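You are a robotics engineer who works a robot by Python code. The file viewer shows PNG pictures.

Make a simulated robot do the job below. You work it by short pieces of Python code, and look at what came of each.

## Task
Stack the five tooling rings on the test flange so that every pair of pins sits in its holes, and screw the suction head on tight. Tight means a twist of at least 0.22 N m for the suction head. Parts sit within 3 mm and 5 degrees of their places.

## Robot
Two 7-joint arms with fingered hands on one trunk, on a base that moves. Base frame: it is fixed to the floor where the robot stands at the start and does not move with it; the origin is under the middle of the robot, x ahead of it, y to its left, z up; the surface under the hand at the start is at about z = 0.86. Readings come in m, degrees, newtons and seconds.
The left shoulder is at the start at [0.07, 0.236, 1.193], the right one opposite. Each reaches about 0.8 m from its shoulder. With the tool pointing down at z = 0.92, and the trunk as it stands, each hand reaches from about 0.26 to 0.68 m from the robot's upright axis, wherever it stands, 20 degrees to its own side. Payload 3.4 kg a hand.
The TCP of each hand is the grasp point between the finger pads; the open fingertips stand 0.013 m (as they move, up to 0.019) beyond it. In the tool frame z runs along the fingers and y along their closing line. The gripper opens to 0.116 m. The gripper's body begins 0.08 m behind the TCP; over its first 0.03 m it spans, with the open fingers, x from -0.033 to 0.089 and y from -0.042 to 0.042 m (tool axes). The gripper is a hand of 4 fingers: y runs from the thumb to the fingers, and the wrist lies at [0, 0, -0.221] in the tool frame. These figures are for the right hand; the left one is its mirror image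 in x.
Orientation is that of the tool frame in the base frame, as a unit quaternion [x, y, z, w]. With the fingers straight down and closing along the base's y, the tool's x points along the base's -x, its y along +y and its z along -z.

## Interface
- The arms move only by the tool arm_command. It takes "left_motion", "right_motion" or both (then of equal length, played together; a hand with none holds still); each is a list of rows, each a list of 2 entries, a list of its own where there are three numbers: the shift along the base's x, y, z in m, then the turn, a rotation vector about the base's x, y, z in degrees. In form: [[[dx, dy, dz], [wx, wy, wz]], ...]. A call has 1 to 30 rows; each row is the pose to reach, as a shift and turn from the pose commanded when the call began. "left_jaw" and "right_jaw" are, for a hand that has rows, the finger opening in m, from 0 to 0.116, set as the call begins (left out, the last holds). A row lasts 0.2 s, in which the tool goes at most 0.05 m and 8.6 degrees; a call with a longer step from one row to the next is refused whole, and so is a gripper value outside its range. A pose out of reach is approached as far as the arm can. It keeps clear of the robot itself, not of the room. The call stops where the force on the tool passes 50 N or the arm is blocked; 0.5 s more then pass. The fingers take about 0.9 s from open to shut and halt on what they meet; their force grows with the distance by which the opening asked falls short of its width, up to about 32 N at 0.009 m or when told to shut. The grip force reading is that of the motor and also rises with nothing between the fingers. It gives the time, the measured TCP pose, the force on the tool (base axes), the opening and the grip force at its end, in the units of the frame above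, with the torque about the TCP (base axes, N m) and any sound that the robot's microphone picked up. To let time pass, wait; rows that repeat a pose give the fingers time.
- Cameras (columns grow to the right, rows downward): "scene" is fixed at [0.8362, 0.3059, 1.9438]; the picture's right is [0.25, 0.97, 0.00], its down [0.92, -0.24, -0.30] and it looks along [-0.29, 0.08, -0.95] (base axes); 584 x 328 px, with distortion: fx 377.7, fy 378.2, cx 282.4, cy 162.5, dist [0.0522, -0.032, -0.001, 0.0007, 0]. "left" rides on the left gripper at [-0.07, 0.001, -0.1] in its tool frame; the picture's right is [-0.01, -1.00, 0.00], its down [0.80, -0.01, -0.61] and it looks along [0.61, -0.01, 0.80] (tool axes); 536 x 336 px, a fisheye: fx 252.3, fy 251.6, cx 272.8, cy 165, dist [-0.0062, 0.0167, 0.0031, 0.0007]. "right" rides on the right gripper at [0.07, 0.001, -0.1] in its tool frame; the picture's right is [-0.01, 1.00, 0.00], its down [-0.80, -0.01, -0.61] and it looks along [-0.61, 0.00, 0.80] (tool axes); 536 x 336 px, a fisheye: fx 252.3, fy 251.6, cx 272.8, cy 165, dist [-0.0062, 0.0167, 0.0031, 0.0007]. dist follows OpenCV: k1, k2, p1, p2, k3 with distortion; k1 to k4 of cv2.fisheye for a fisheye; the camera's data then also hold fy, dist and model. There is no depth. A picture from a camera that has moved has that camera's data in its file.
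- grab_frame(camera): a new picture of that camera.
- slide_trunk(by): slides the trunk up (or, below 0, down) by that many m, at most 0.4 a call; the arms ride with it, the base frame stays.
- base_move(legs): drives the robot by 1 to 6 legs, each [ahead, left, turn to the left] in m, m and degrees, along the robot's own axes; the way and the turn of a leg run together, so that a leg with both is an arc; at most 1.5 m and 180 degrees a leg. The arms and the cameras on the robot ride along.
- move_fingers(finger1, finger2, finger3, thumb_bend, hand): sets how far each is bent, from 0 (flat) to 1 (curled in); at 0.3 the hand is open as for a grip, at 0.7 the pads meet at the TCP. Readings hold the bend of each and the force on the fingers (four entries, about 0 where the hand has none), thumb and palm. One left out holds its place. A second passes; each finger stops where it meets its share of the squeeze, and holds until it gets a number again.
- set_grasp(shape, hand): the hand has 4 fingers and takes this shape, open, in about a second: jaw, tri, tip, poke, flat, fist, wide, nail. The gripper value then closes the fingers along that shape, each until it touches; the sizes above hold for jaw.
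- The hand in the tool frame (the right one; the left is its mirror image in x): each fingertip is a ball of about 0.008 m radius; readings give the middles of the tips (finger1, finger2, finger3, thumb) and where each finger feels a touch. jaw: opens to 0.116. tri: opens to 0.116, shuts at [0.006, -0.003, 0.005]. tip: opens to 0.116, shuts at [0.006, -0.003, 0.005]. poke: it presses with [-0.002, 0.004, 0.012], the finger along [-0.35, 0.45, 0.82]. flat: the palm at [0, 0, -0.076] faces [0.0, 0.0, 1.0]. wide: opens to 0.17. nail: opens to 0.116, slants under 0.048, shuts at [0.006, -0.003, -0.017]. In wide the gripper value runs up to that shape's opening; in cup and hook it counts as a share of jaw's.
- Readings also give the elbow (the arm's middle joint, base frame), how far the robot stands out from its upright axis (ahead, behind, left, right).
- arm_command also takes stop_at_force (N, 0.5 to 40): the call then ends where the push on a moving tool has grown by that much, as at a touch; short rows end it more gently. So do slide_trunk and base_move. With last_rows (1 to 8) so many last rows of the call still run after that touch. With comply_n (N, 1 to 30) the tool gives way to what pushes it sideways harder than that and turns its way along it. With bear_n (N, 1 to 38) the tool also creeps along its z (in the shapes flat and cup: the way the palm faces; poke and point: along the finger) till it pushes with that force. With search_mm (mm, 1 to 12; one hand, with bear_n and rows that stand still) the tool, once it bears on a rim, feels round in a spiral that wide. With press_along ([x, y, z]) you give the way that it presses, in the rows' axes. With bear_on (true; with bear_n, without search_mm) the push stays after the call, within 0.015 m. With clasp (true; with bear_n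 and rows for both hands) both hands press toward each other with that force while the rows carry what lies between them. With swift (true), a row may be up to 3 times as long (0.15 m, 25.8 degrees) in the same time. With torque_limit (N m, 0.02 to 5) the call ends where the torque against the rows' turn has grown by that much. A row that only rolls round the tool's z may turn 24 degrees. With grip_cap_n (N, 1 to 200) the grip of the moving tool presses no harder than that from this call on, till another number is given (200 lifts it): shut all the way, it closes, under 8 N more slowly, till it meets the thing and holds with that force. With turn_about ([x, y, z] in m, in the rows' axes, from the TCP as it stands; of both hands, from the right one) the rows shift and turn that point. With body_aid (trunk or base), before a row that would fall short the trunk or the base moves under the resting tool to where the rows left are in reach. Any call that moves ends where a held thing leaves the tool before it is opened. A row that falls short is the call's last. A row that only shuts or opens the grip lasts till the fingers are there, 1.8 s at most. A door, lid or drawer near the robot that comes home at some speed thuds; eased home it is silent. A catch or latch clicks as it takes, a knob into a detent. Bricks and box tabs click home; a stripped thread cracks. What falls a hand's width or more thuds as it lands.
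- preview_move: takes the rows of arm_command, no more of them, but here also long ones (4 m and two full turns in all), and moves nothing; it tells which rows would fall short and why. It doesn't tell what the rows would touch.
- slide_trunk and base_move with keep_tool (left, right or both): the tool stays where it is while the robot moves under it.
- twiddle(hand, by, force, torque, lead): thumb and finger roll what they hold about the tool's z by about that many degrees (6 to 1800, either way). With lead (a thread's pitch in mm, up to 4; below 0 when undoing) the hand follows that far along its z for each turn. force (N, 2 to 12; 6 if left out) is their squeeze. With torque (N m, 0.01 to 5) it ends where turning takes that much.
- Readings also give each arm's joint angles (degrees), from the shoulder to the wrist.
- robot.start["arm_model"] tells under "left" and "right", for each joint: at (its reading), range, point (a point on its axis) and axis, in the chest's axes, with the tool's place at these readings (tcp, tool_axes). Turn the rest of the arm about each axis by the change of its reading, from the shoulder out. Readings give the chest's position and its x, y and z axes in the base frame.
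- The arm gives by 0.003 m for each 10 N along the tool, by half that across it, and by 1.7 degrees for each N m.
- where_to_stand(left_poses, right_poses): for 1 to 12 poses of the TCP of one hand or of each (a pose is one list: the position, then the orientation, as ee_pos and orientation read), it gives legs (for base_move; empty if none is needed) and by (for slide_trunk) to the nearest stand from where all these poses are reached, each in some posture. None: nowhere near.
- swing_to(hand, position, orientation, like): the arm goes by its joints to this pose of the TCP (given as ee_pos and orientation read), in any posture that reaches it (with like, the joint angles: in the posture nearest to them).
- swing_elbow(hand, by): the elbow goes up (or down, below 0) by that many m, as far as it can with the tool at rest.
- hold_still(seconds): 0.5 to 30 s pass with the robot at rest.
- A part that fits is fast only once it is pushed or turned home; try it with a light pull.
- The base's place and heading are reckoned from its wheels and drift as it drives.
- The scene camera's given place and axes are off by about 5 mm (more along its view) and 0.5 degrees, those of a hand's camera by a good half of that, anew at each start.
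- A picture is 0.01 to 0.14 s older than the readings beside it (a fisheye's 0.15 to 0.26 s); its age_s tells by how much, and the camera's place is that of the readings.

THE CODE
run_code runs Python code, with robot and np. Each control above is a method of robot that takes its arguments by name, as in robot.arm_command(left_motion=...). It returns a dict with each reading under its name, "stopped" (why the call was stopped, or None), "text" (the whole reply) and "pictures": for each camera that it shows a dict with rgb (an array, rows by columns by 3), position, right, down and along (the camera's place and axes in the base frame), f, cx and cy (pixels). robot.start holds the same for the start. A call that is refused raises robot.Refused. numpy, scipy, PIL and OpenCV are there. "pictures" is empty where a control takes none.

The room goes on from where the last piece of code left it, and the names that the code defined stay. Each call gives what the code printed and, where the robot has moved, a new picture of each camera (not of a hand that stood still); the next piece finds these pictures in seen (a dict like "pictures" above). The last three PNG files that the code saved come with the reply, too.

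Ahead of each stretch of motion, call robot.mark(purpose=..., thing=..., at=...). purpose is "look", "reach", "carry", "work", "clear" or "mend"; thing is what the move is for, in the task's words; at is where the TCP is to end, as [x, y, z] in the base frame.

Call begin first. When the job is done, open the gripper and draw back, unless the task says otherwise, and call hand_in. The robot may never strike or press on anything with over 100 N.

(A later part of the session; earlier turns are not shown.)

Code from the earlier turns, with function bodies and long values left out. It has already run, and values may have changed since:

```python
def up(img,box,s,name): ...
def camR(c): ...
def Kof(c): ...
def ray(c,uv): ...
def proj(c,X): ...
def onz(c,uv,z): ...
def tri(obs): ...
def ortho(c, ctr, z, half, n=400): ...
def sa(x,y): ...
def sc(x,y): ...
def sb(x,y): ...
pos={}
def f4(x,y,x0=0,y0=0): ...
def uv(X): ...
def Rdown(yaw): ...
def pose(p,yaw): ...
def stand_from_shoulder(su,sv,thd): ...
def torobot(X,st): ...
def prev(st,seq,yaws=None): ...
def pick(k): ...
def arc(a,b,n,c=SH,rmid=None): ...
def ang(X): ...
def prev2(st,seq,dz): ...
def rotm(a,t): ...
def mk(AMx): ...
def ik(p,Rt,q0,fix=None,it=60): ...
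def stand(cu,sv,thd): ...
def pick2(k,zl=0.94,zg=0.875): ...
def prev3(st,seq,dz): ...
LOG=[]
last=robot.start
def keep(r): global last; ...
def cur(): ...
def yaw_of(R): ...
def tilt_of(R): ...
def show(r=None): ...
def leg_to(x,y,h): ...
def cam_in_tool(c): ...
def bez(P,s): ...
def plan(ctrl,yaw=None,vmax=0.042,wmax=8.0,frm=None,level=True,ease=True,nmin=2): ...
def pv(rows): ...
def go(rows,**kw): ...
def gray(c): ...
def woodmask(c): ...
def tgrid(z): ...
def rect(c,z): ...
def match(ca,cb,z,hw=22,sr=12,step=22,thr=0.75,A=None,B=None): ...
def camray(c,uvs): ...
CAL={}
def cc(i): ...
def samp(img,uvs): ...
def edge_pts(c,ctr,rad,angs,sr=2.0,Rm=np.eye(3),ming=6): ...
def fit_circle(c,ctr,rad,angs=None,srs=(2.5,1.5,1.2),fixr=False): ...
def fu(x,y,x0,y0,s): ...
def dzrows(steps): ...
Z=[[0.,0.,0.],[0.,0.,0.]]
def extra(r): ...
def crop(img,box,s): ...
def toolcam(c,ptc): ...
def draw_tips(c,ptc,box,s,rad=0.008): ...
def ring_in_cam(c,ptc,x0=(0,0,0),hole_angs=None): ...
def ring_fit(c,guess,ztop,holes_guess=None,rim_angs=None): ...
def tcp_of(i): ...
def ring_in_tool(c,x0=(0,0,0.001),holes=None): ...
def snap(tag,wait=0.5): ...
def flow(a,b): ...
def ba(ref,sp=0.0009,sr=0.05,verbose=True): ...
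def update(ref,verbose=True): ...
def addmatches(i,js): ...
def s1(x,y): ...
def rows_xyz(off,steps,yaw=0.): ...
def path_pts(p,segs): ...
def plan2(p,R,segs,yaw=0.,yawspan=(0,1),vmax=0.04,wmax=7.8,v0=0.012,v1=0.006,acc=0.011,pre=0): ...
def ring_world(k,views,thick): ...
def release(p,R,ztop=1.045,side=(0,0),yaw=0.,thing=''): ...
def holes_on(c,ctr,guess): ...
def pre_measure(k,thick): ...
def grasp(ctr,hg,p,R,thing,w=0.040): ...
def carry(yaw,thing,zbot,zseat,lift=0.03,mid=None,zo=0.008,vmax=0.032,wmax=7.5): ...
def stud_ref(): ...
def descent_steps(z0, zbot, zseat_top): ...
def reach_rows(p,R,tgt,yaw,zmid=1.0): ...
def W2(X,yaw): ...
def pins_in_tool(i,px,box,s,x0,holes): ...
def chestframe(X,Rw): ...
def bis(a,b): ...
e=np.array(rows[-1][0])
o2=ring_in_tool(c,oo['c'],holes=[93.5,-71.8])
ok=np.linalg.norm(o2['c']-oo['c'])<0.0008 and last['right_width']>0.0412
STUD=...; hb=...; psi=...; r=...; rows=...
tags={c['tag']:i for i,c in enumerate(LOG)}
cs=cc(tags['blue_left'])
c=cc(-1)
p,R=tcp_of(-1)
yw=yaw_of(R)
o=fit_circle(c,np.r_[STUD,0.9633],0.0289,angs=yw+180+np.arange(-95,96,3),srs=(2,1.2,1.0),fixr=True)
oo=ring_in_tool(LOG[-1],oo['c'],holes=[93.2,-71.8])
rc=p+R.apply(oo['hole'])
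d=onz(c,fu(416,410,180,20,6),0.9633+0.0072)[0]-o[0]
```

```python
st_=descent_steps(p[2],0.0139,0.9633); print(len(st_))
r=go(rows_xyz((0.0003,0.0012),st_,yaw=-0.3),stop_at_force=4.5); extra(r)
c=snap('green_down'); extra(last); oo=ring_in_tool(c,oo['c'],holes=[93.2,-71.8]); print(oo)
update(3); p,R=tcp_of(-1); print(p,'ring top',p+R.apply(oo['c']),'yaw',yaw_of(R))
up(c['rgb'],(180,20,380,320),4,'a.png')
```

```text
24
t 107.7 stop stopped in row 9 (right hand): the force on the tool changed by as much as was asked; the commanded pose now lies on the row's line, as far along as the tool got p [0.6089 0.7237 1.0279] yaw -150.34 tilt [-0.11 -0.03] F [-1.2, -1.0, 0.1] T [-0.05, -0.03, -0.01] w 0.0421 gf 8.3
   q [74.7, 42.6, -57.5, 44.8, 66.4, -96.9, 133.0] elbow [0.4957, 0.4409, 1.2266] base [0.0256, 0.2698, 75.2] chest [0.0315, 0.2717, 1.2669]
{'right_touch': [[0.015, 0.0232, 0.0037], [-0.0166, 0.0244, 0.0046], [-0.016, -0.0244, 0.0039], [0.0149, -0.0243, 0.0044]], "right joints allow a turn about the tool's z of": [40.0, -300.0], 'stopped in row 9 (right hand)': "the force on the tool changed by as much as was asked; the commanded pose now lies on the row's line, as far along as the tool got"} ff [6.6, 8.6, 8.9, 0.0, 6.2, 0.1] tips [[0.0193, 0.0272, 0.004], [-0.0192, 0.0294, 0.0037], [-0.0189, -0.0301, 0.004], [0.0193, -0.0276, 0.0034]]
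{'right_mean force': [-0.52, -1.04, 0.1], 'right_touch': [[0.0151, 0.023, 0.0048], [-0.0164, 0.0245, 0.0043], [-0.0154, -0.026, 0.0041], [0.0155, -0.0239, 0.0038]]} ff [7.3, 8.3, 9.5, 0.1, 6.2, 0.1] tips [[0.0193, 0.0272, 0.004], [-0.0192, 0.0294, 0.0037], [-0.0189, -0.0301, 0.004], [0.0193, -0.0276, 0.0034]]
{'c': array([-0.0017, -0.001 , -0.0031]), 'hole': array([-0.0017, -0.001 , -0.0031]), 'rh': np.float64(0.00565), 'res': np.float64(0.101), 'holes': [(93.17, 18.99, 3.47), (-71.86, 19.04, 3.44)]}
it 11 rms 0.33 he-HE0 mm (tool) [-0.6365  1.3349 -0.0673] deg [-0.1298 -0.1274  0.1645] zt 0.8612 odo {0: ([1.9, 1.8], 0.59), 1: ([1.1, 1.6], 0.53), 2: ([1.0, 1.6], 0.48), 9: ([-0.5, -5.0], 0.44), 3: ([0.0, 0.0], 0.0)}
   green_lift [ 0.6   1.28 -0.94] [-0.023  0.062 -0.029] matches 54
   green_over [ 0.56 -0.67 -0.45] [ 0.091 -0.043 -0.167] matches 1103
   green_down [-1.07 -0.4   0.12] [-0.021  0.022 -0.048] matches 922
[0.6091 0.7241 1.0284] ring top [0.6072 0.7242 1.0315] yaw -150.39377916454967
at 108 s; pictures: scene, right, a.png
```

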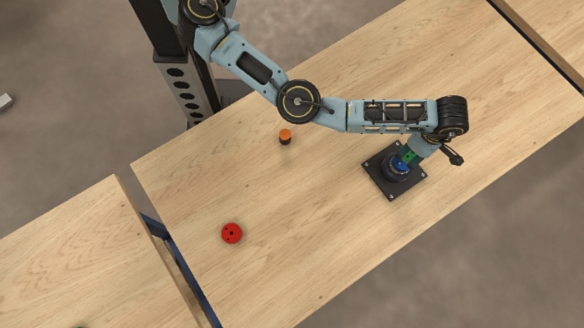

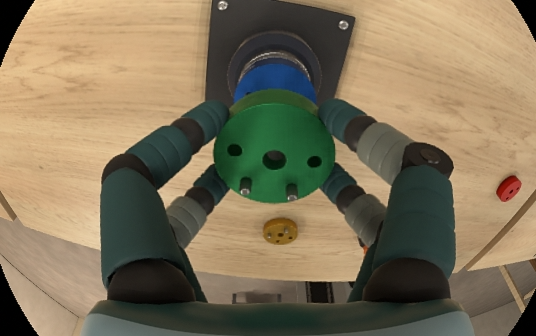

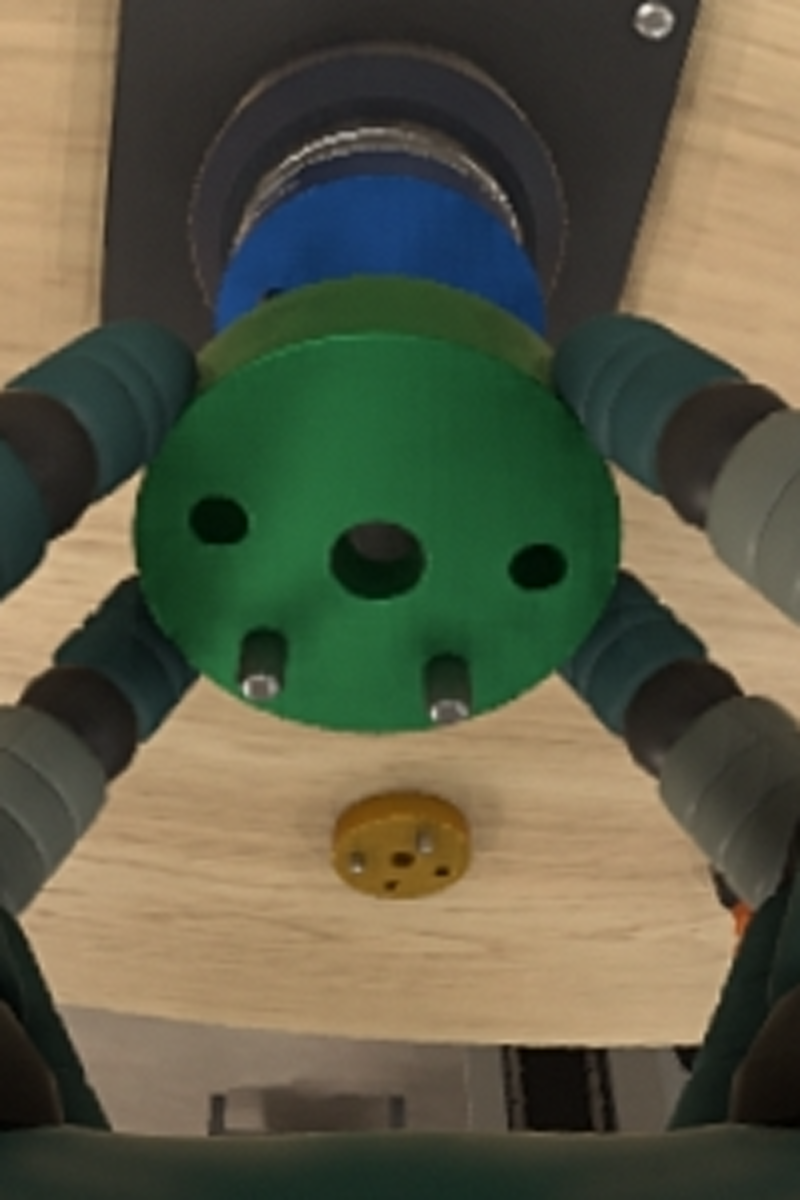

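```python
st_=[0.0006,0]+[-0.0012,-0.0015,-0.002]+descent_steps(p[2]-0.0041,0.0139,0.9633); print(len(st_),sum(st_)+p[2])
r=go(rows_xyz((-0.0003,-0.0008),st_,yaw=0.0),stop_at_force=4.5); extra(r)
c=snap('green_down2'); extra(last); oo=ring_in_tool(c,oo['c'],holes=[93.2,-71.8]); print(oo)
update(3); p,R=tcp_of(-1); print(p,'ring top',p+R.apply(oo['c']),'yaw',yaw_of(R))
up(c['rgb'],(180,20,380,320),4,'a.png')
```

```text
21 0.9752000000000001
t 113.2 stop stopped in row 21 (right hand): the force on the tool changed by as much as was asked; the commanded pose now lies on the row's line, as far along as the tool got p [0.6095 0.7232 0.9777] yaw -150.45 tilt [-0.11 -0.03] F [0.4, -0.5, -0.4] T [-0.02, 0.03, 0.01] w 0.0398 gf 8.1
   q [69.6, 41.2, -56.9, 42.3, 65.6, -91.2, 132.0] elbow [0.4894, 0.4432, 1.205] base [0.0256, 0.2698, 75.2] chest [0.0315, 0.2717, 1.2669]
{'right_touch': [[0.0159, 0.0224, 0.0041], [-0.0171, 0.0244, 0.004], [-0.0168, -0.0246, 0.0043], [0.0156, -0.0239, 0.0044]], "right joints allow a turn about the tool's z of": [40.0, -300.0], 'stopped in row 21 (right hand)': "the force on the tool changed by as much as was asked; the commanded pose now lies on the row's line, as far along as the tool got"} ff [4.5, 6.4, 7.4, 0.1, 3.2, 0.0] tips [[0.019, 0.0248, 0.0039], [-0.0194, 0.0274, 0.0042], [-0.0196, -0.0286, 0.0037], [0.018, -0.0265, 0.0042]]
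{'right_mean force': [0.13, -0.2, -0.46], 'right_touch': [[0.0153, 0.0218, 0.0043], [-0.0169, 0.0241, 0.004], [-0.0166, -0.0249, 0.0043], [0.0149, -0.0243, 0.0047]]} ff [1.6, 2.6, 3.0, 0.0, 0.7, 0.1] tips [[0.0187, 0.0262, 0.0036], [-0.0194, 0.0274, 0.0042], [-0.0192, -0.0303, 0.0043], [0.0182, -0.028, 0.0041]]
{'c': array([-0.0019, -0.001 , -0.0032]), 'hole': array([-0.0019, -0.0009, -0.0032]), 'rh': np.float64(0.00574), 'res': np.float64(0.084), 'holes': [(93.06, 18.91, 3.45), (-71.72, 19.09, 3.43)]}
it 4 rms 0.33 he-HE0 mm (tool) [-0.6799  1.3929 -0.0869] deg [-0.1259 -0.1216  0.1628] zt 0.8612 odo {0: ([1.9, 1.8], 0.59), 1: ([1.1, 1.6], 0.53), 2: ([1.1, 1.6], 0.48), 9: ([-0.5, -5.0], 0.44), 3: ([0.0, 0.0], 0.0)}
   green_over [ 0.59 -0.53 -0.42] [ 0.095 -0.038 -0.171] matches 1280
   green_down [-1.04 -0.26  0.14] [-0.016  0.026 -0.052] matches 1103
   green_down2 [-0.13 -0.68 -0.33] [-0.037 -0.077  0.053] matches 764
[0.6088 0.7238 0.9778] ring top [0.6067 0.7237 0.981 ] yaw -150.38478495843282
at 114 s; pictures: scene, right, a.png
```

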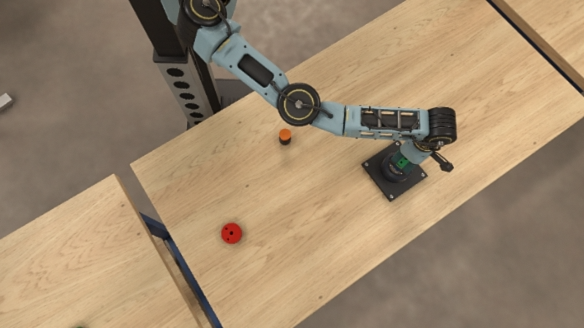

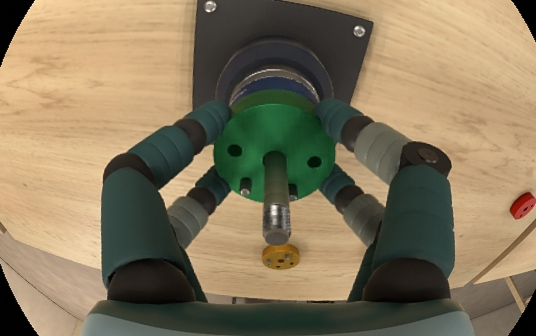

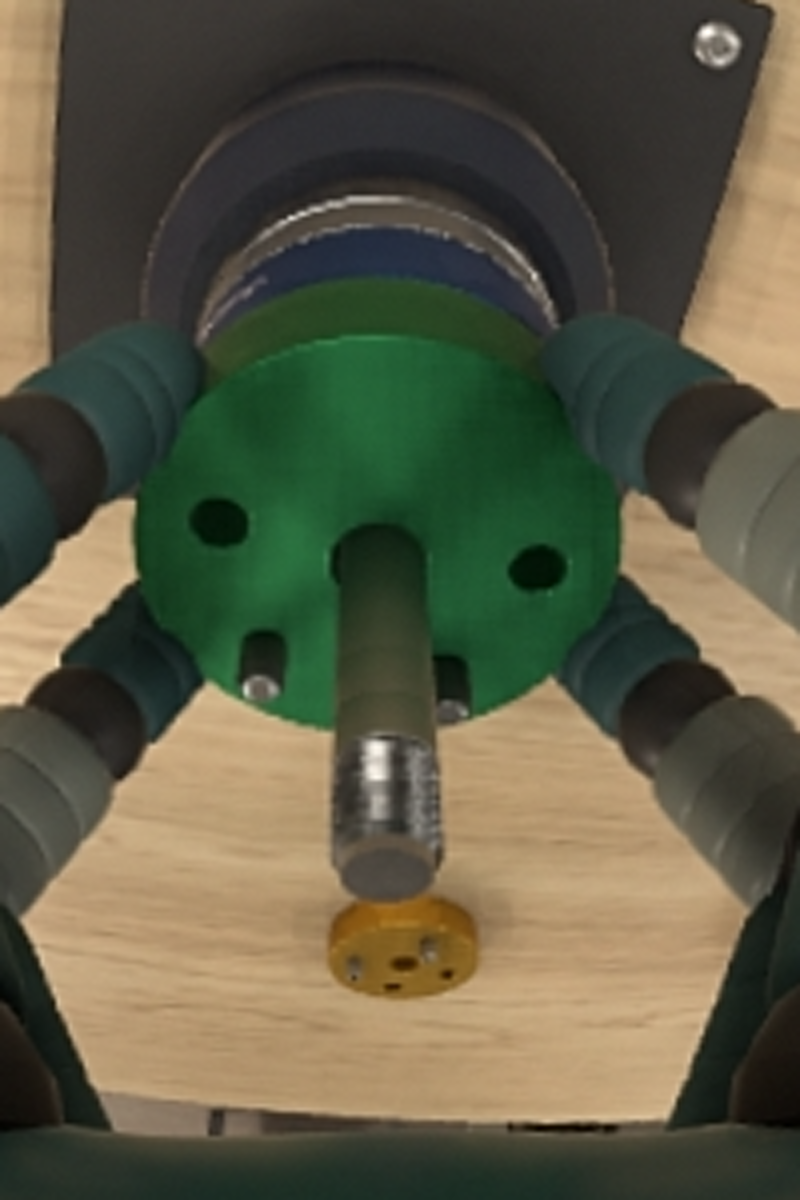

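```python
r=release(p,R,side=(-0.012,-0.008),thing='green tooling ring',ztop=1.055)
c=snap('green_left'); update(3); tags={c['tag']:i for i,c in enumerate(LOG)}
cs=cc(-1); o=fit_circle(cs,np.r_[STUD,0.9805],0.02885,angs=yaw_of(cur()[1])+180+np.arange(-160,161,3)); print('green top',o[:3],holes_on(cs,o[0],[-63.4,101.6]))
up(c['rgb'],(190,20,350,180),7,'a.png')
yy=ring_world('yellow',[1,tags['blue_left']],0.0135)
p,R=tcp_of(-1); Y=np.r_[yy[-1]['c'][:2],0.903]
rows=reach_rows(p,R,Y,-85-yaw_of(R),zmid=0.99); print(len(rows))
e=np.array(rows[-1][0])
if r['stopped'] is None and pv(rows+[[list(e+[0,0,-0.03]),rows[-1][1]]]):
    robot.mark(purpose='reach',thing='yellow tooling ring',at=[float(Y[0]),float(Y[1]),0.874])
    r=go(rows); c=snap('yellow_pre'); up(c['rgb'],(180,40,380,220),6,'b.png')
    update(3); pos['yellow']=yy[-1]['c']; ctr,o=pre_measure('yellow',0.0135)
    p,R=tcp_of(-1); print(p,tilt_of(R))
```

```text
t 116.4 stop None p [0.5968 0.7163 1.0535] yaw -150.45 tilt [0. 0.] F [0.5, -0.9, 0.4] T [0.0, 0.02, -0.01] w 0.0654 gf 0.0
   q [73.5, 46.0, -54.0, 54.0, 66.2, -101.8, 137.5] elbow [0.5033, 0.4287, 1.2232] base [0.0256, 0.2698, 75.2] chest [0.0315, 0.2719, 1.267]
it 8 rms 0.33 he-HE0 mm (tool) [-0.6773  1.3555 -0.1067] deg [-0.1209 -0.1274  0.1658] zt 0.8612 odo {0: ([1.9, 1.8], 0.59), 1: ([1.1, 1.6], 0.53), 2: ([1.0, 1.5], 0.48), 9: ([-0.5, -5.1], 0.44), 3: ([0.0, 0.0], 0.0)}
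   green_down [-1.   -0.37  0.13] [-0.022  0.033 -0.047] matches 1367
   green_down2 [-0.11 -0.81 -0.34] [-0.04  -0.074  0.058] matches 932
   green_left [-0.14  0.6  -0.32] [ 0.087 -0.037 -0.071] matches 1175
green top (array([0.6067, 0.7233, 0.9805]), np.float64(0.028971639047522743), np.float64(0.000119487847428882)) [(-64.3, 18.96), (101.26, 19.13)]
yellow leg1 [0.3777 0.5843 0.8747] 0.0287 [(-88.06, 19.04), (-161.45, 19.11)]
yellow blue_left [0.3777 0.5837 0.8747] 0.0288 [(-87.71, 18.79), (-162.65, 18.76)]
12
preview: every row is in reach
t 120.0 stop None p [0.3763 0.5833 0.9029] yaw -84.89 tilt [-0.33  0.15] F [-0.2, -0.5, -0.3] T [-0.01, -0.02, 0.0] w 0.0654 gf 0.1
   q [41.9, 63.4, -62.8, 117.0, 64.7, -83.7, 120.0] elbow [0.5252, 0.3209, 1.1674] base [0.0256, 0.2698, 75.2] chest [0.0306, 0.271, 1.2671]
it 5 rms 0.33 he-HE0 mm (tool) [-0.6401  1.3782 -0.1189] deg [-0.1203 -0.1265  0.1589] zt 0.8612 odo {0: ([1.9, 1.7], 0.59), 1: ([1.1, 1.5], 0.53), 2: ([1.0, 1.5], 0.48), 9: ([-0.5, -5.1], 0.44), 3: ([0.0, 0.0], 0.0)}
   green_down2 [-0.2  -0.82 -0.37] [-0.046 -0.074  0.059] matches 932
   green_left [-0.23  0.58 -0.36] [ 0.081 -0.036 -0.07 ] matches 1213
   yellow_pre [0.55 0.63 0.55] [0.012 0.064 0.016] matches 229
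yellow [0.3778 0.5839 0.8747] R 0.029 top by size 0.8754 thick 0.0142 [(-87.92, 18.95), (-162.93, 19.01)]
[0.3773 0.584  0.9027] [-0.2754  0.1157]
at 120 s; pictures: scene, right, a.png, b.png
```

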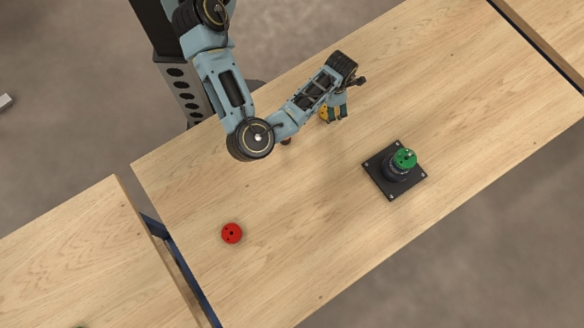

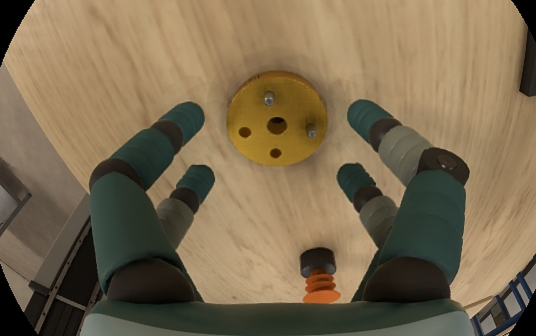

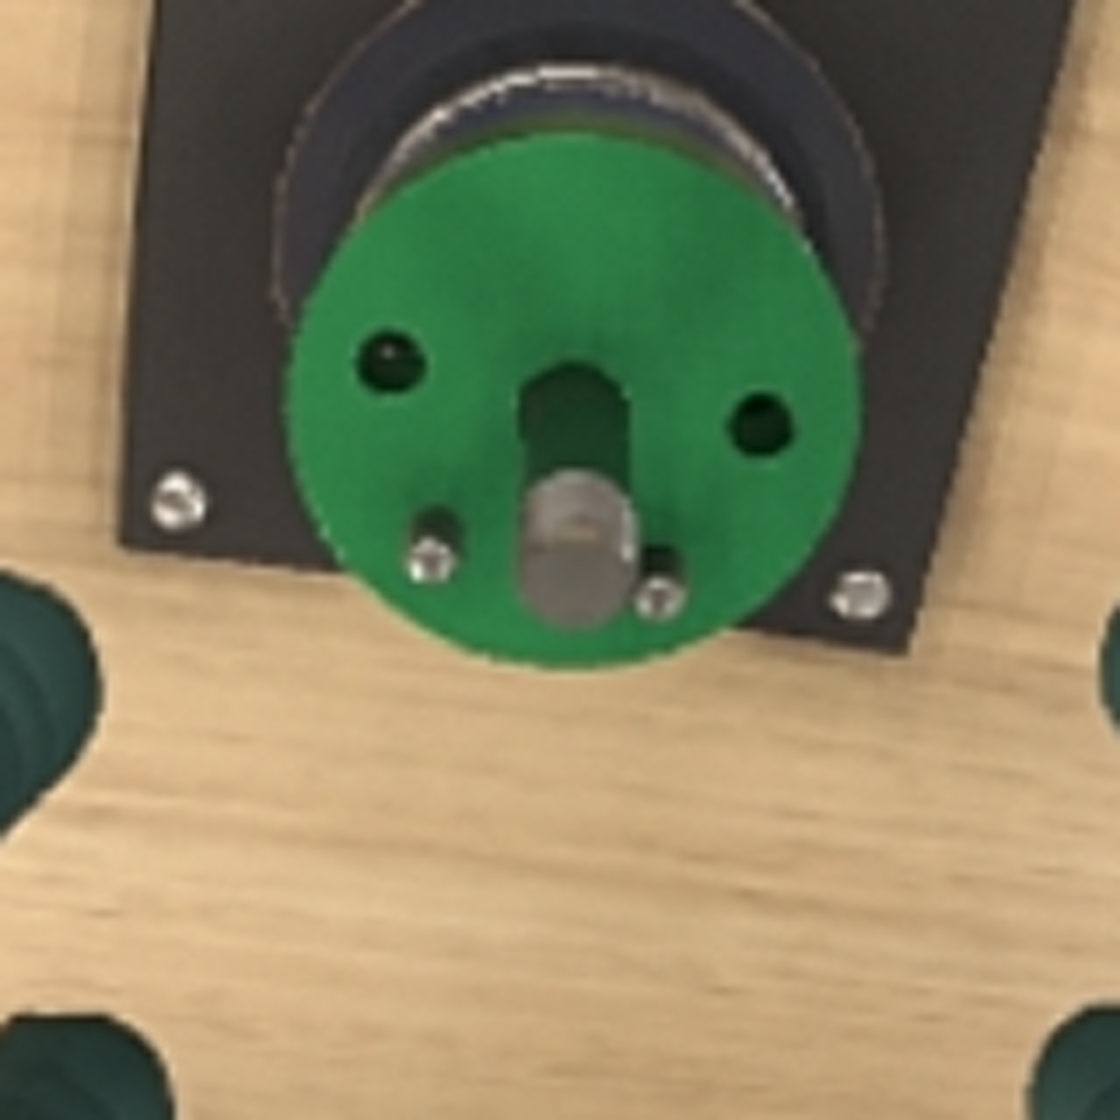

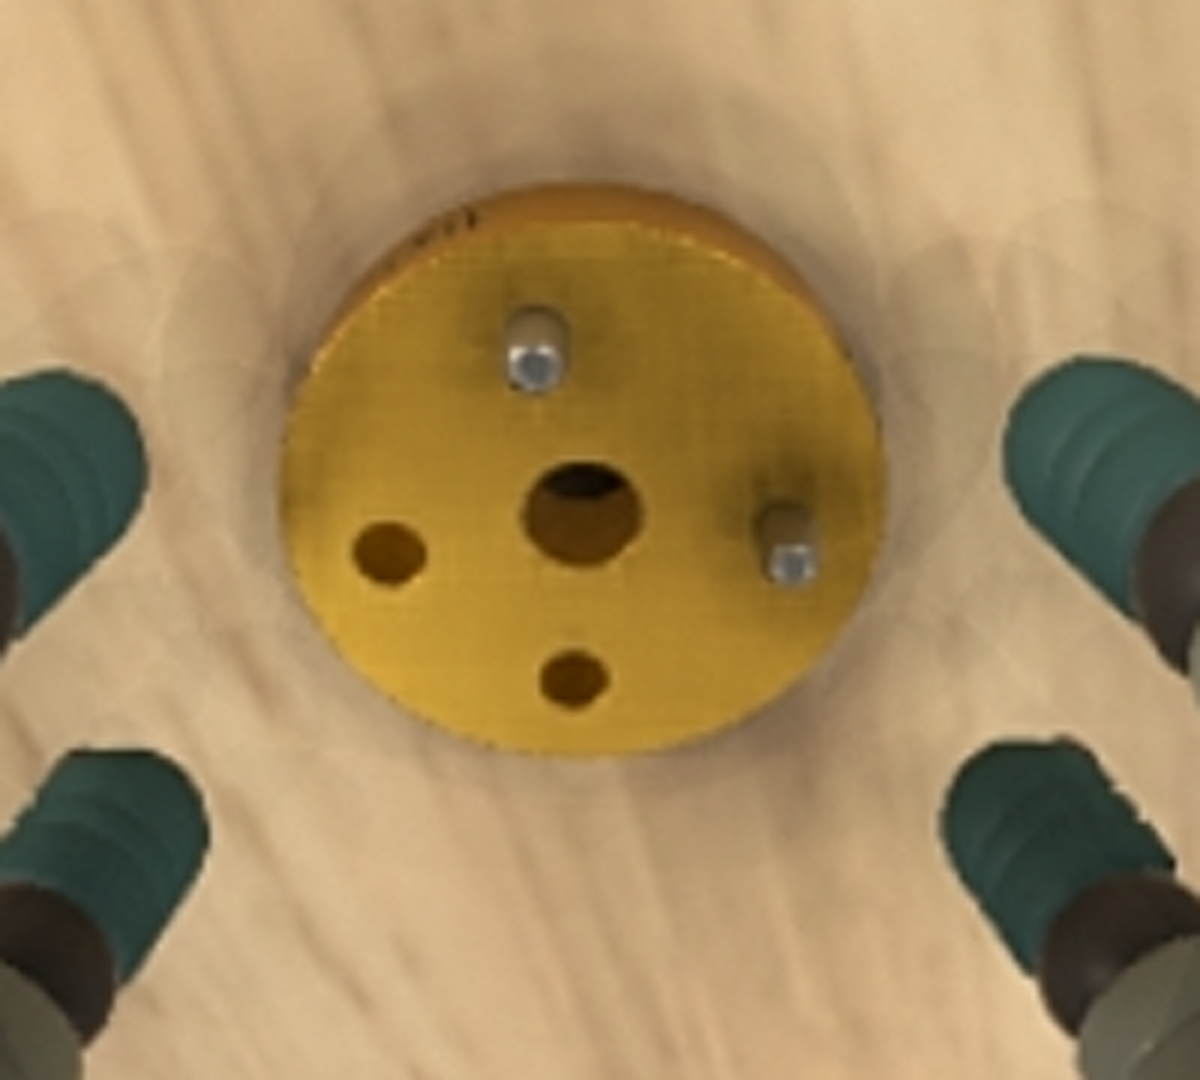

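```python
cs=cc(tags['green_left']); og=fit_circle(cs,np.r_[STUD,0.9807],0.02885,angs=-150+180+np.arange(-160,161,3)); pa=[]
for q in [(430,560),(659,598)]:
    d=onz(cs,fu(*q,190,20,7),0.9807+0.0072)[0]-og[0]; pa.append(np.degrees(np.arctan2(d[1],d[0]))); print('green pin',np.hypot(*d[:2]).round(4),pa[-1])
print('bisector',bis(*pa))
def grasp(ctr,hg,p,R,thing,w=0.040):
    tgt=np.r_[ctr[:2],CAL['zt']+hg]
    rows=plan2(p,R,[[np.r_[tgt[:2],p[2]-0.008],tgt]],vmax=0.014,v0=0.008,v1=0.003,acc=0.006)
    assert pv(rows)
    robot.mark(purpose='reach',thing=thing,at=[float(a) for a in tgt])
    r=go(rows); assert r['stopped'] is None and abs(r['right_ee_pos'][2]-tgt[2])<0.004
    r=go([Z,Z],right_jaw=w); extra(r)
    return r
r=grasp(ctr,0.0132,p,R,'yellow tooling ring')
c=snap('yellow_grip',0); yw=yaw_of(cur()[1])
oo=ring_in_tool(c,(0,0,-0.001),holes=[yw+180-h[0] for h in o['holes']]); print(oo)
up(c['rgb'],(140,70,410,230),5,'a.png')
```

```text
green pin 0.0193 161.33368882353793
green pin 0.0194 -124.45232783269721
bisector -161.55931950457963
preview: every row is in reach
t 121.6 stop None p [0.3775 0.585  0.8735] yaw -84.89 tilt [ 0.09 -0.24] F [-0.5, -0.2, 0.0] T [0.01, -0.02, 0.02] w 0.0654 gf 0.0
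   q [40.9, 61.4, -65.9, 113.4, 61.7, -80.6, 119.7] elbow [0.5253, 0.3251, 1.162] base [0.0256, 0.2698, 75.2] chest [0.0299, 0.271, 1.2695]
t 123.1 stop None p [0.3776 0.5846 0.8737] yaw -84.89 tilt [ 0.09 -0.24] F [-0.2, 0.5, 0.4] T [0.01, 0.01, -0.02] w 0.0422 gf 6.7
   q [40.9, 61.5, -65.9, 113.5, 61.7, -80.6, 119.7] elbow [0.5261, 0.3262, 1.1625] base [0.0256, 0.2698, 75.2] chest [0.0301, 0.271, 1.2695]
{'right_mean force': [-0.16, 0.12, 0.2], 'right_touch': [[0.0174, 0.0226, 0.0049], [-0.0163, 0.0234, 0.0046], [-0.0167, -0.0245, 0.0037], [0.0158, -0.0238, 0.0041]], "right joints allow a turn about the tool's z of": [50.0, -290.0]} ff [3.4, 6.2, 3.8, 0.0, 6.7, 0.1] tips [[0.0192, 0.026, 0.0035], [-0.0191, 0.0294, 0.0041], [-0.0189, -0.0257, 0.004], [0.019, -0.0279, 0.0036]]
{'c': array([-0.0001, -0.0003, -0.0005]), 'hole': array([-0.0003, -0.0002, -0.0005]), 'rh': np.float64(0.00571), 'res': np.float64(0.115), 'holes': [(-175.56, 18.81, 3.43), (-100.66, 19.04, 3.54)]}
at 123 s; pictures: scene, right, a.png
```

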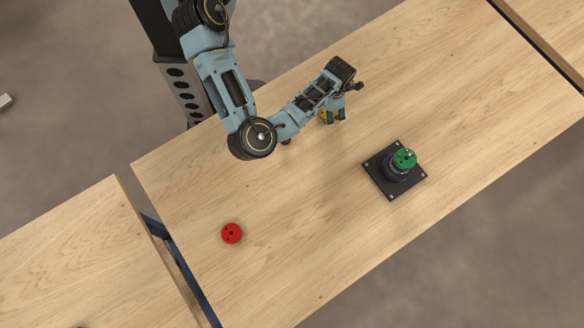

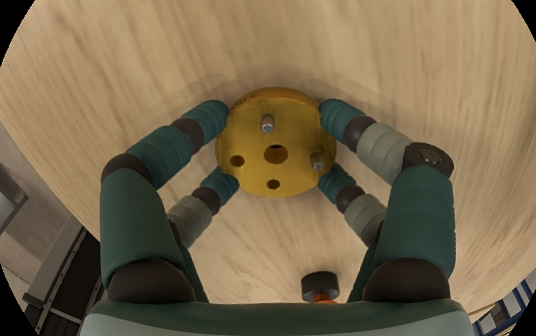

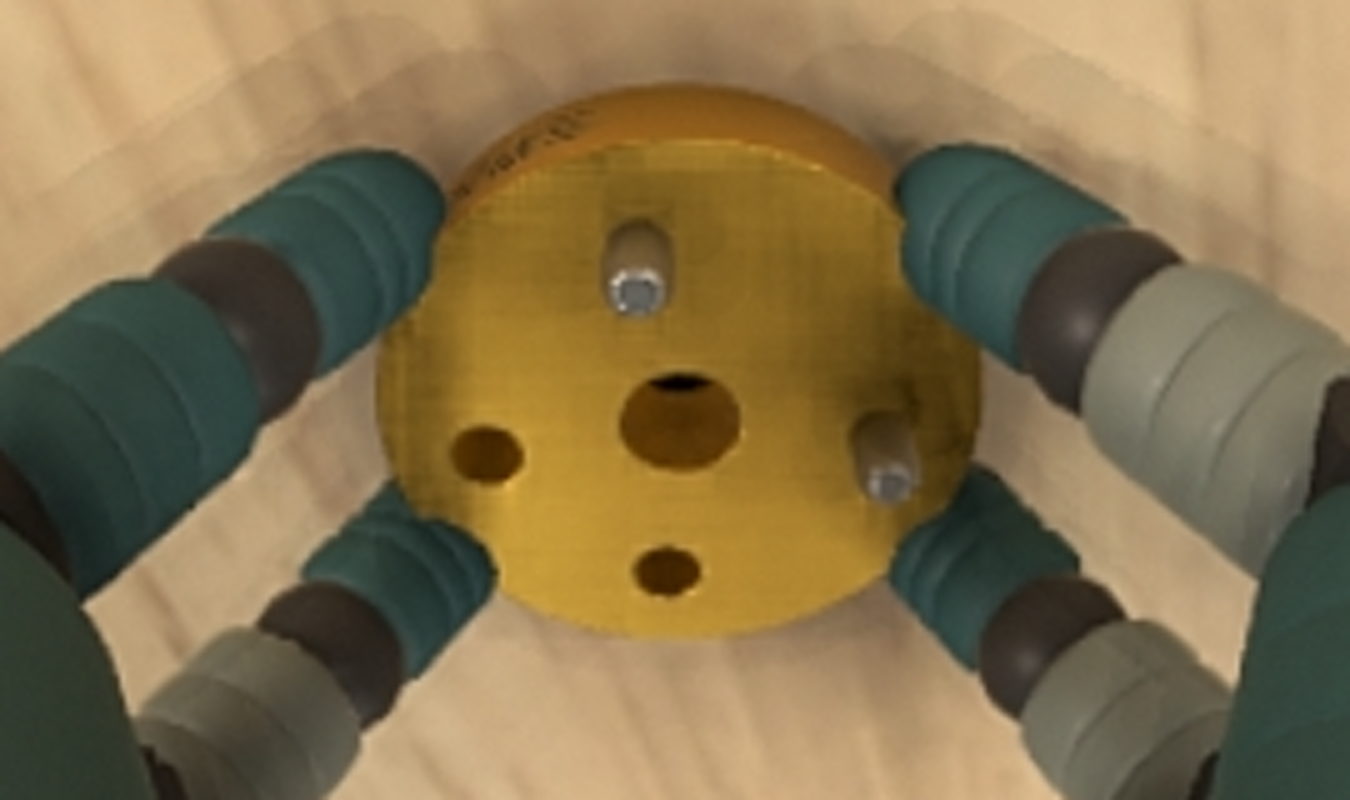

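```python
robot.mark(purpose='carry',thing='yellow tooling ring',at=[0.6067,0.7238,0.994])
r=go(dzrows([0.005,0.007])); extra(r); c=snap('yellow_lift',1.0); show(); extra(last)
o2=ring_in_tool(c,oo['c'],holes=[-175.5,-100.7]); print(o2)
up(c['rgb'],(140,70,410,230),5,'a.png')
```

```text
t 124.1 stop None p [0.3766 0.5849 0.887 ] yaw -84.89 tilt [ 0.17 -0.15] F [-0.4, 1.1, -1.2] T [-0.03, 0.01, -0.01] w 0.0426 gf 8.9
   q [41.7, 62.1, -65.0, 114.9, 62.8, -82.0, 120.0] elbow [0.5265, 0.3233, 1.1613] base [0.0256, 0.2698, 75.2] chest [0.0301, 0.271, 1.2695]
{'right_touch': [[0.0154, 0.0227, 0.004], [-0.0155, 0.0241, 0.0037], [-0.0165, -0.0246, 0.0045], [0.0159, -0.0239, 0.0038]], "right joints allow a turn about the tool's z of": [50.0, -290.0]} ff [2.3, 5.0, 2.7, 0.0, 5.5, 0.0] tips [[0.0192, 0.026, 0.0035], [-0.0191, 0.0294, 0.0041], [-0.0193, -0.0274, 0.004], [0.0185, -0.029, 0.0045]]
t 125.1 stop None p [0.3765 0.5846 0.8869] yaw -84.89 tilt [ 0.09 -0.24] F [0.6, -0.3, -0.9] T [-0.03, 0.01, 0.0] w 0.0418 gf 6.7
   q [41.7, 62.1, -65.0, 114.9, 62.9, -82.0, 120.0] elbow [0.5265, 0.3233, 1.1613] base [0.0256, 0.2698, 75.2] chest [0.0301, 0.271, 1.2695]
{'right_mean force': [-0.09, -0.05, -1.01], 'right_touch': [[0.0165, 0.0225, 0.0039], [-0.0163, 0.0238, 0.0044], [-0.0161, -0.0238, 0.0041], [0.0162, -0.0237, 0.0042]]} ff [2.9, 5.6, 3.0, 0.0, 5.8, 0.1] tips [[0.0192, 0.026, 0.0035], [-0.0191, 0.0294, 0.0041], [-0.0193, -0.0274, 0.004], [0.0185, -0.029, 0.0045]]
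{'c': array([-0.0002, -0.0003, -0.0005]), 'hole': array([-0.0002, -0.0003, -0.0005]), 'rh': np.float64(0.00574), 'res': np.float64(0.093), 'holes': [(-175.33, 18.83, 3.46), (-100.18, 19.05, 3.54)]}
at 125 s; pictures: scene, right, a.png
```

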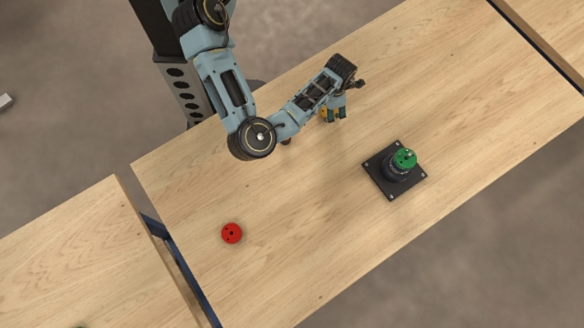

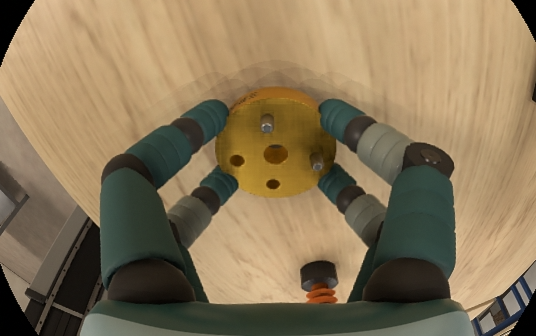

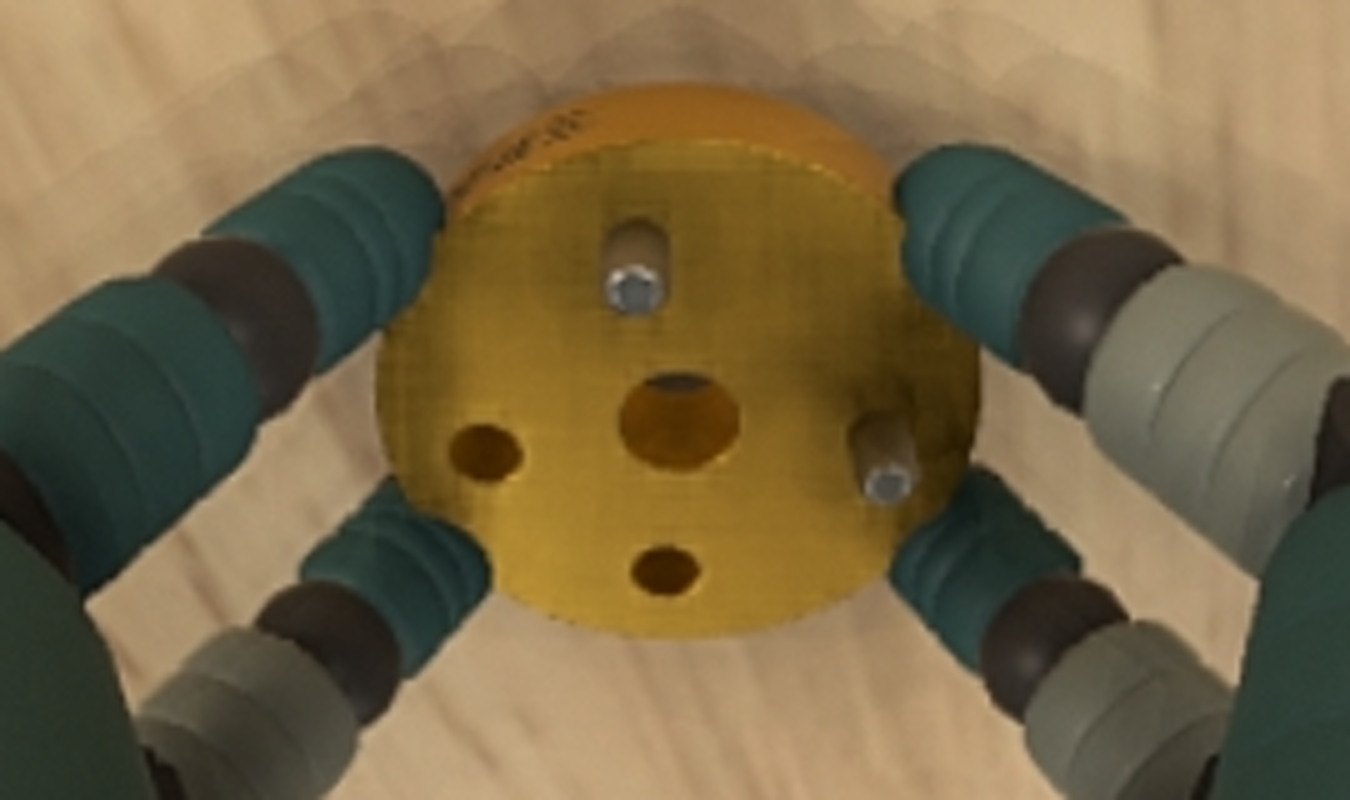

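```python
update(3,False)
STUD=np.array([0.6069,0.7237])
def wrap(a): return (a+180)%360-180
hb=bis(o2['holes'][0][0],o2['holes'][1][0]); psi=wrap(-161.5-180+hb); print(psi)
off=Rdown(psi).apply([o2['hole'][0],o2['hole'][1],0])[:2]
S_=STUD.copy(); STUD=S_-off
rows,p=carry(psi-yaw_of(tcp_of(-1)[1]),'yellow',0.0135,0.994,vmax=0.03,lift=0.02,zo=0.006); STUD=S_
print(np.round([np.r_[np.array(r_[0])+p,r_[1][2]] for r_ in rows],3))
if pv(rows):
    r=go(rows); extra(r); c=snap('yellow_over'); oo=ring_in_tool(c,o2['c'],holes=[-175.5,-100.7]); print(oo)
    up(c['rgb'],(180,20,380,220),6,'a.png')
    update(3); c=cc(-1); p,R=tcp_of(-1); yw=yaw_of(R)
    o=fit_circle(c,np.r_[STUD,0.9805],0.02885,angs=yw+180+np.arange(-85,86,3),srs=(2,1.2,1.0)); print('green rim now',o[:3])
    o=fit_circle(c,np.r_[STUD,0.9805],0.02895,angs=yw+180+np.arange(-85,86,3),srs=(2,1.2,1.0),fixr=True); print('green rim now',o[:3])
    rc=p+R.apply(oo['hole']); print('ring',rc,p+R.apply(oo['c']),'tcp',p,'tilt',tilt_of(R),'holes',[wrap(yw+180-h[0]) for h in oo['holes']])
    cs=cc(tags['green_left']); print('green top (left view)',fit_circle(cs,np.r_[STUD,0.9805],0.02885,angs=30+np.arange(-160,161,3))[:3],'tip',fit_circle(cs,onz(cs,fu(576,582,190,20,7),1.0262)[0],0.004,srs=(1.5,1.2))[:3])
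```

```text
-119.255
15 rows
[[  0.377   0.585   0.898  -0.   ]
 [  0.38    0.586   0.916  -0.539]
 [  0.389   0.592   0.94   -2.538]
 [  0.401   0.599   0.965  -5.211]
 [  0.415   0.607   0.989  -8.267]
 [  0.431   0.617   1.01  -11.6  ]
 [  0.449   0.628   1.029 -15.101]
 [  0.47    0.641   1.044 -18.665]
 [  0.493   0.655   1.054 -22.184]
 [  0.517   0.669   1.058 -25.55 ]
 [  0.542   0.684   1.058 -28.657]
 [  0.566   0.699   1.058 -31.391]
 [  0.587   0.711   1.055 -33.319]
 [  0.6     0.72    1.05  -34.33 ]
 [  0.607   0.724   1.046 -34.33 ]]
preview: every row is in reach
t 128.7 stop None p [0.6067 0.7232 1.0451] yaw -119.07 tilt [-0.12  0.2 ] F [-0.2, 0.3, -1.2] T [0.01, 0.03, 0.01] w 0.0418 gf 6.3
   q [75.4, 43.2, -55.7, 46.5, 65.4, -99.4, 102.4] elbow [0.4929, 0.442, 1.2329] base [0.0256, 0.2698, 75.2] chest [0.0314, 0.2723, 1.2684]
{'right_touch': [[0.0164, 0.0227, 0.0043], [-0.0162, 0.0243, 0.0044], [-0.0165, -0.0227, 0.0036], [0.0151, -0.0242, 0.0038]], "right joints allow a turn about the tool's z of": [70.0, -270.0]} ff [2.9, 6.1, 3.3, 0.0, 6.3, 0.0] tips [[0.0192, 0.026, 0.0035], [-0.0191, 0.0294, 0.0041], [-0.0193, -0.0274, 0.004], [0.0184, -0.0278, 0.0038]]
{'c': array([-0.0003, -0.    , -0.0003]), 'hole': array([-0.0003, -0.0001, -0.0003]), 'rh': np.float64(0.00576), 'res': np.float64(0.11), 'holes': [(-175.67, 18.91, 3.52), (-100.44, 18.98, 3.5)]}
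it 5 rms 0.34 he-HE0 mm (tool) [-0.7553  1.3854 -0.1581] deg [-0.1152 -0.1268  0.1563] zt 0.8612 odo {0: ([1.7, 2.0], 0.57), 1: ([0.9, 1.7], 0.51), 2: ([0.9, 1.7], 0.46), 9: ([-0.7, -4.9], 0.42), 3: ([0.0, 0.0], 0.0)}
   yellow_grip [-0.36 -0.14  0.58] [ 0.098 -0.007  0.053] matches 221
   yellow_lift [-0.22 -1.34  0.1 ] [0.091 0.052 0.079] matches 243
   yellow_over [-0.24 -0.76  1.16] [-0.042 -0.004  0.108] matches 472
green rim now (array([0.6068, 0.7232, 0.9805]), np.float64(0.029018199011353073), np.float64(0.00011870870657625446))
green rim now (array([0.6068, 0.7233, 0.9805]), 0.02895, np.float64(0.00011804101687935484))
ring [0.6083 0.7232 1.0459] [0.6083 0.7232 1.0459] tcp [0.6086 0.7234 1.0456] tilt [0.1623 0.1431] holes [np.float64(-123.52243272446344), np.float64(161.24756727553654)]
green top (left view) (array([0.6068, 0.7234, 0.9805]), np.float64(0.028977621170224174), np.float64(0.00012177851857961795)) tip (array([0.6078, 0.7236, 1.0262]), np.float64(0.0041164342171917424), np.float64(0.00010308665921077154))
at 129 s; pictures: scene, right, a.png
```

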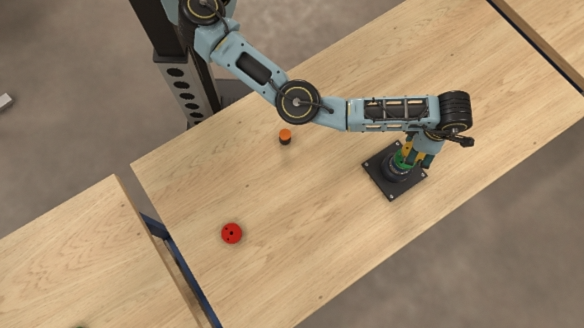

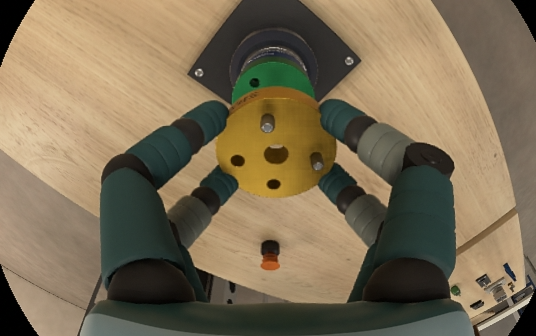

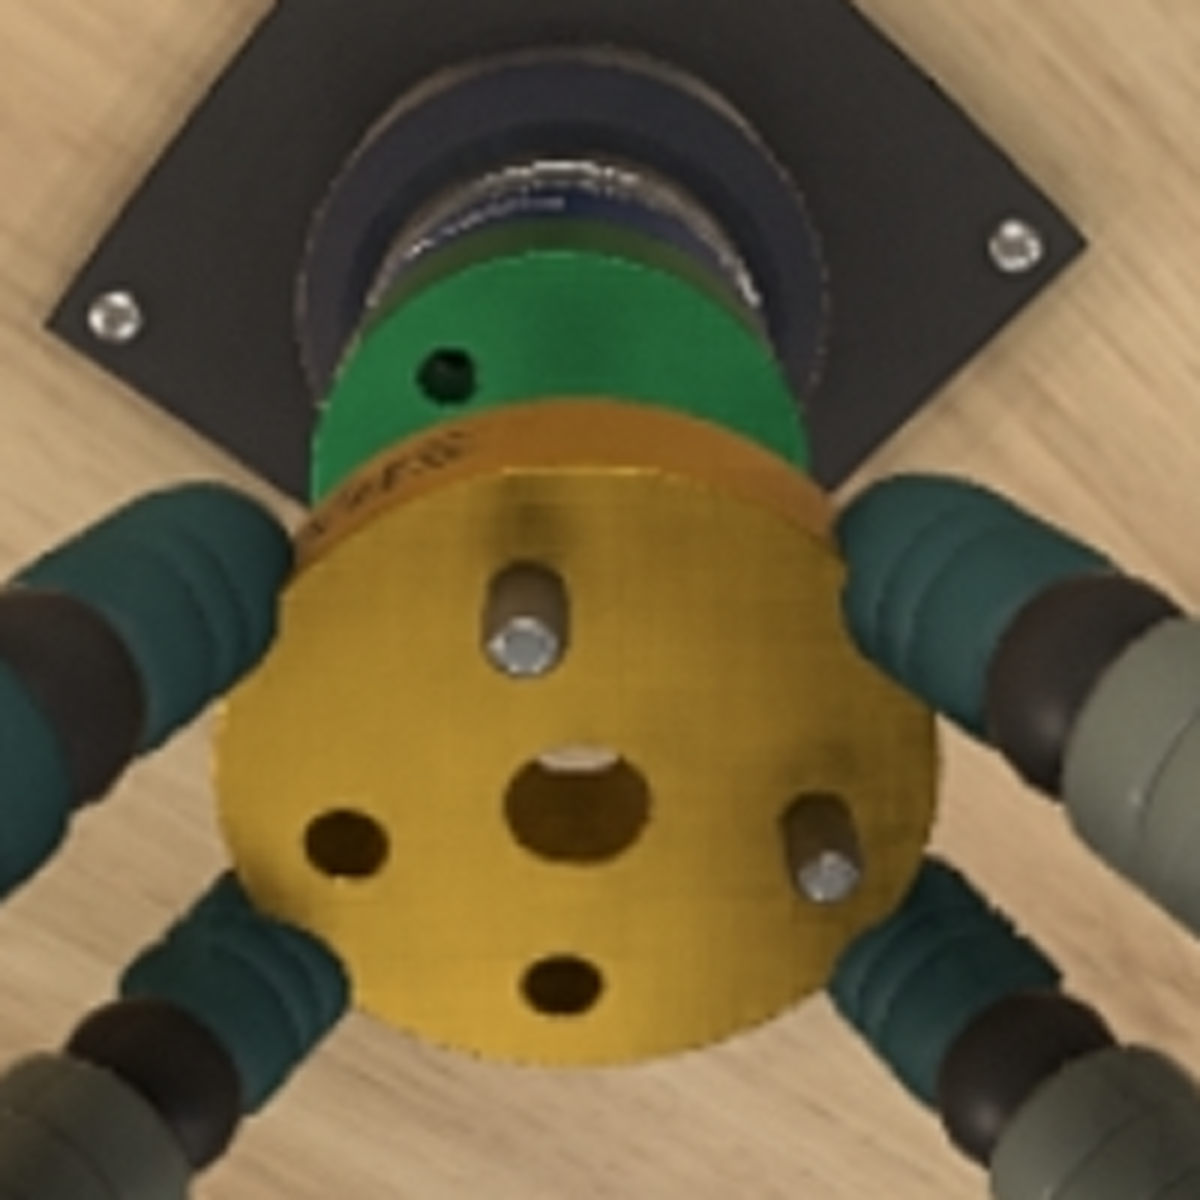

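```python
st_=descent_steps(p[2],0.0137,0.9807); print(len(st_))
r=go(rows_xyz((-0.0011,0.0006),st_,yaw=-0.4),stop_at_force=4.5); extra(r)
c=snap('yellow_down'); extra(last); oo=ring_in_tool(c,oo['c'],holes=[-175.5,-100.7]); print(oo)
update(3); p,R=tcp_of(-1); print(p,'ring top',p+R.apply(oo['c']),'yaw',yaw_of(R))
up(c['rgb'],(180,20,380,320),4,'a.png')
```

```text
20
t 131.5 stop stopped in row 9 (right hand): the force on the tool changed by as much as was asked; the commanded pose now lies on the row's line, as far along as the tool got p [0.607  0.7254 1.0256] yaw -119.59 tilt [0. 0.] F [-1.0, -1.1, -1.4] T [0.02, 0.0, -0.01] w 0.0418 gf 6.0
   q [73.1, 42.8, -55.3, 46.4, 64.9, -97.2, 103.0] elbow [0.4958, 0.4376, 1.2188] base [0.0256, 0.2698, 75.2] chest [0.0317, 0.2721, 1.2683]
{'right_touch': [[0.0163, 0.0228, 0.0043], [-0.0159, 0.024, 0.0047], [-0.0166, -0.0232, 0.0039], [0.016, -0.0241, 0.0037]], "right joints allow a turn about the tool's z of": [70.0, -270.0], 'stopped in row 9 (right hand)': "the force on the tool changed by as much as was asked; the commanded pose now lies on the row's line, as far along as the tool got"} ff [3.3, 6.6, 3.7, 0.0, 6.4, 0.0] tips [[0.0192, 0.026, 0.0035], [-0.0191, 0.0294, 0.0041], [-0.0193, -0.0274, 0.004], [0.0184, -0.0278, 0.0038]]
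{'right_mean force': [-0.23, -0.32, -1.23], 'right_touch': [[0.0158, 0.0229, 0.0039], [-0.0155, 0.0234, 0.0037], [-0.0156, -0.0232, 0.0044], [0.0156, -0.023, 0.0037]]} ff [3.5, 6.3, 3.5, 0.0, 5.9, 0.0] tips [[0.0192, 0.026, 0.0035], [-0.0191, 0.0294, 0.0041], [-0.0193, -0.0274, 0.004], [0.019, -0.0281, 0.0036]]
{'c': array([-0.0002,  0.0001, -0.0008]), 'hole': array([-0.0002, -0.    , -0.0008]), 'rh': np.float64(0.00568), 'res': np.float64(0.116), 'holes': [(-175.48, 18.85, 3.5), (-99.78, 18.86, 3.48)]}
it 4 rms 0.34 he-HE0 mm (tool) [-0.7912  1.3605 -0.1719] deg [-0.1153 -0.1248  0.16  ] zt 0.8612 odo {0: ([1.6, 2.1], 0.57), 1: ([0.8, 1.7], 0.51), 2: ([0.9, 1.7], 0.46), 9: ([-0.7, -4.9], 0.42), 3: ([0.0, 0.0], 0.0)}
   yellow_lift [-0.16 -1.29  0.1 ] [0.091 0.056 0.077] matches 243
   yellow_over [-0.11 -0.76  1.14] [-0.042  0.004  0.107] matches 688
   yellow_down [-1.   -0.21  0.26] [-0.06  -0.104  0.029] matches 589
[0.6075 0.7239 1.0262] ring top [0.6075 0.7237 1.027 ] yaw -119.69780199784188
at 132 s; pictures: scene, right, a.png
```

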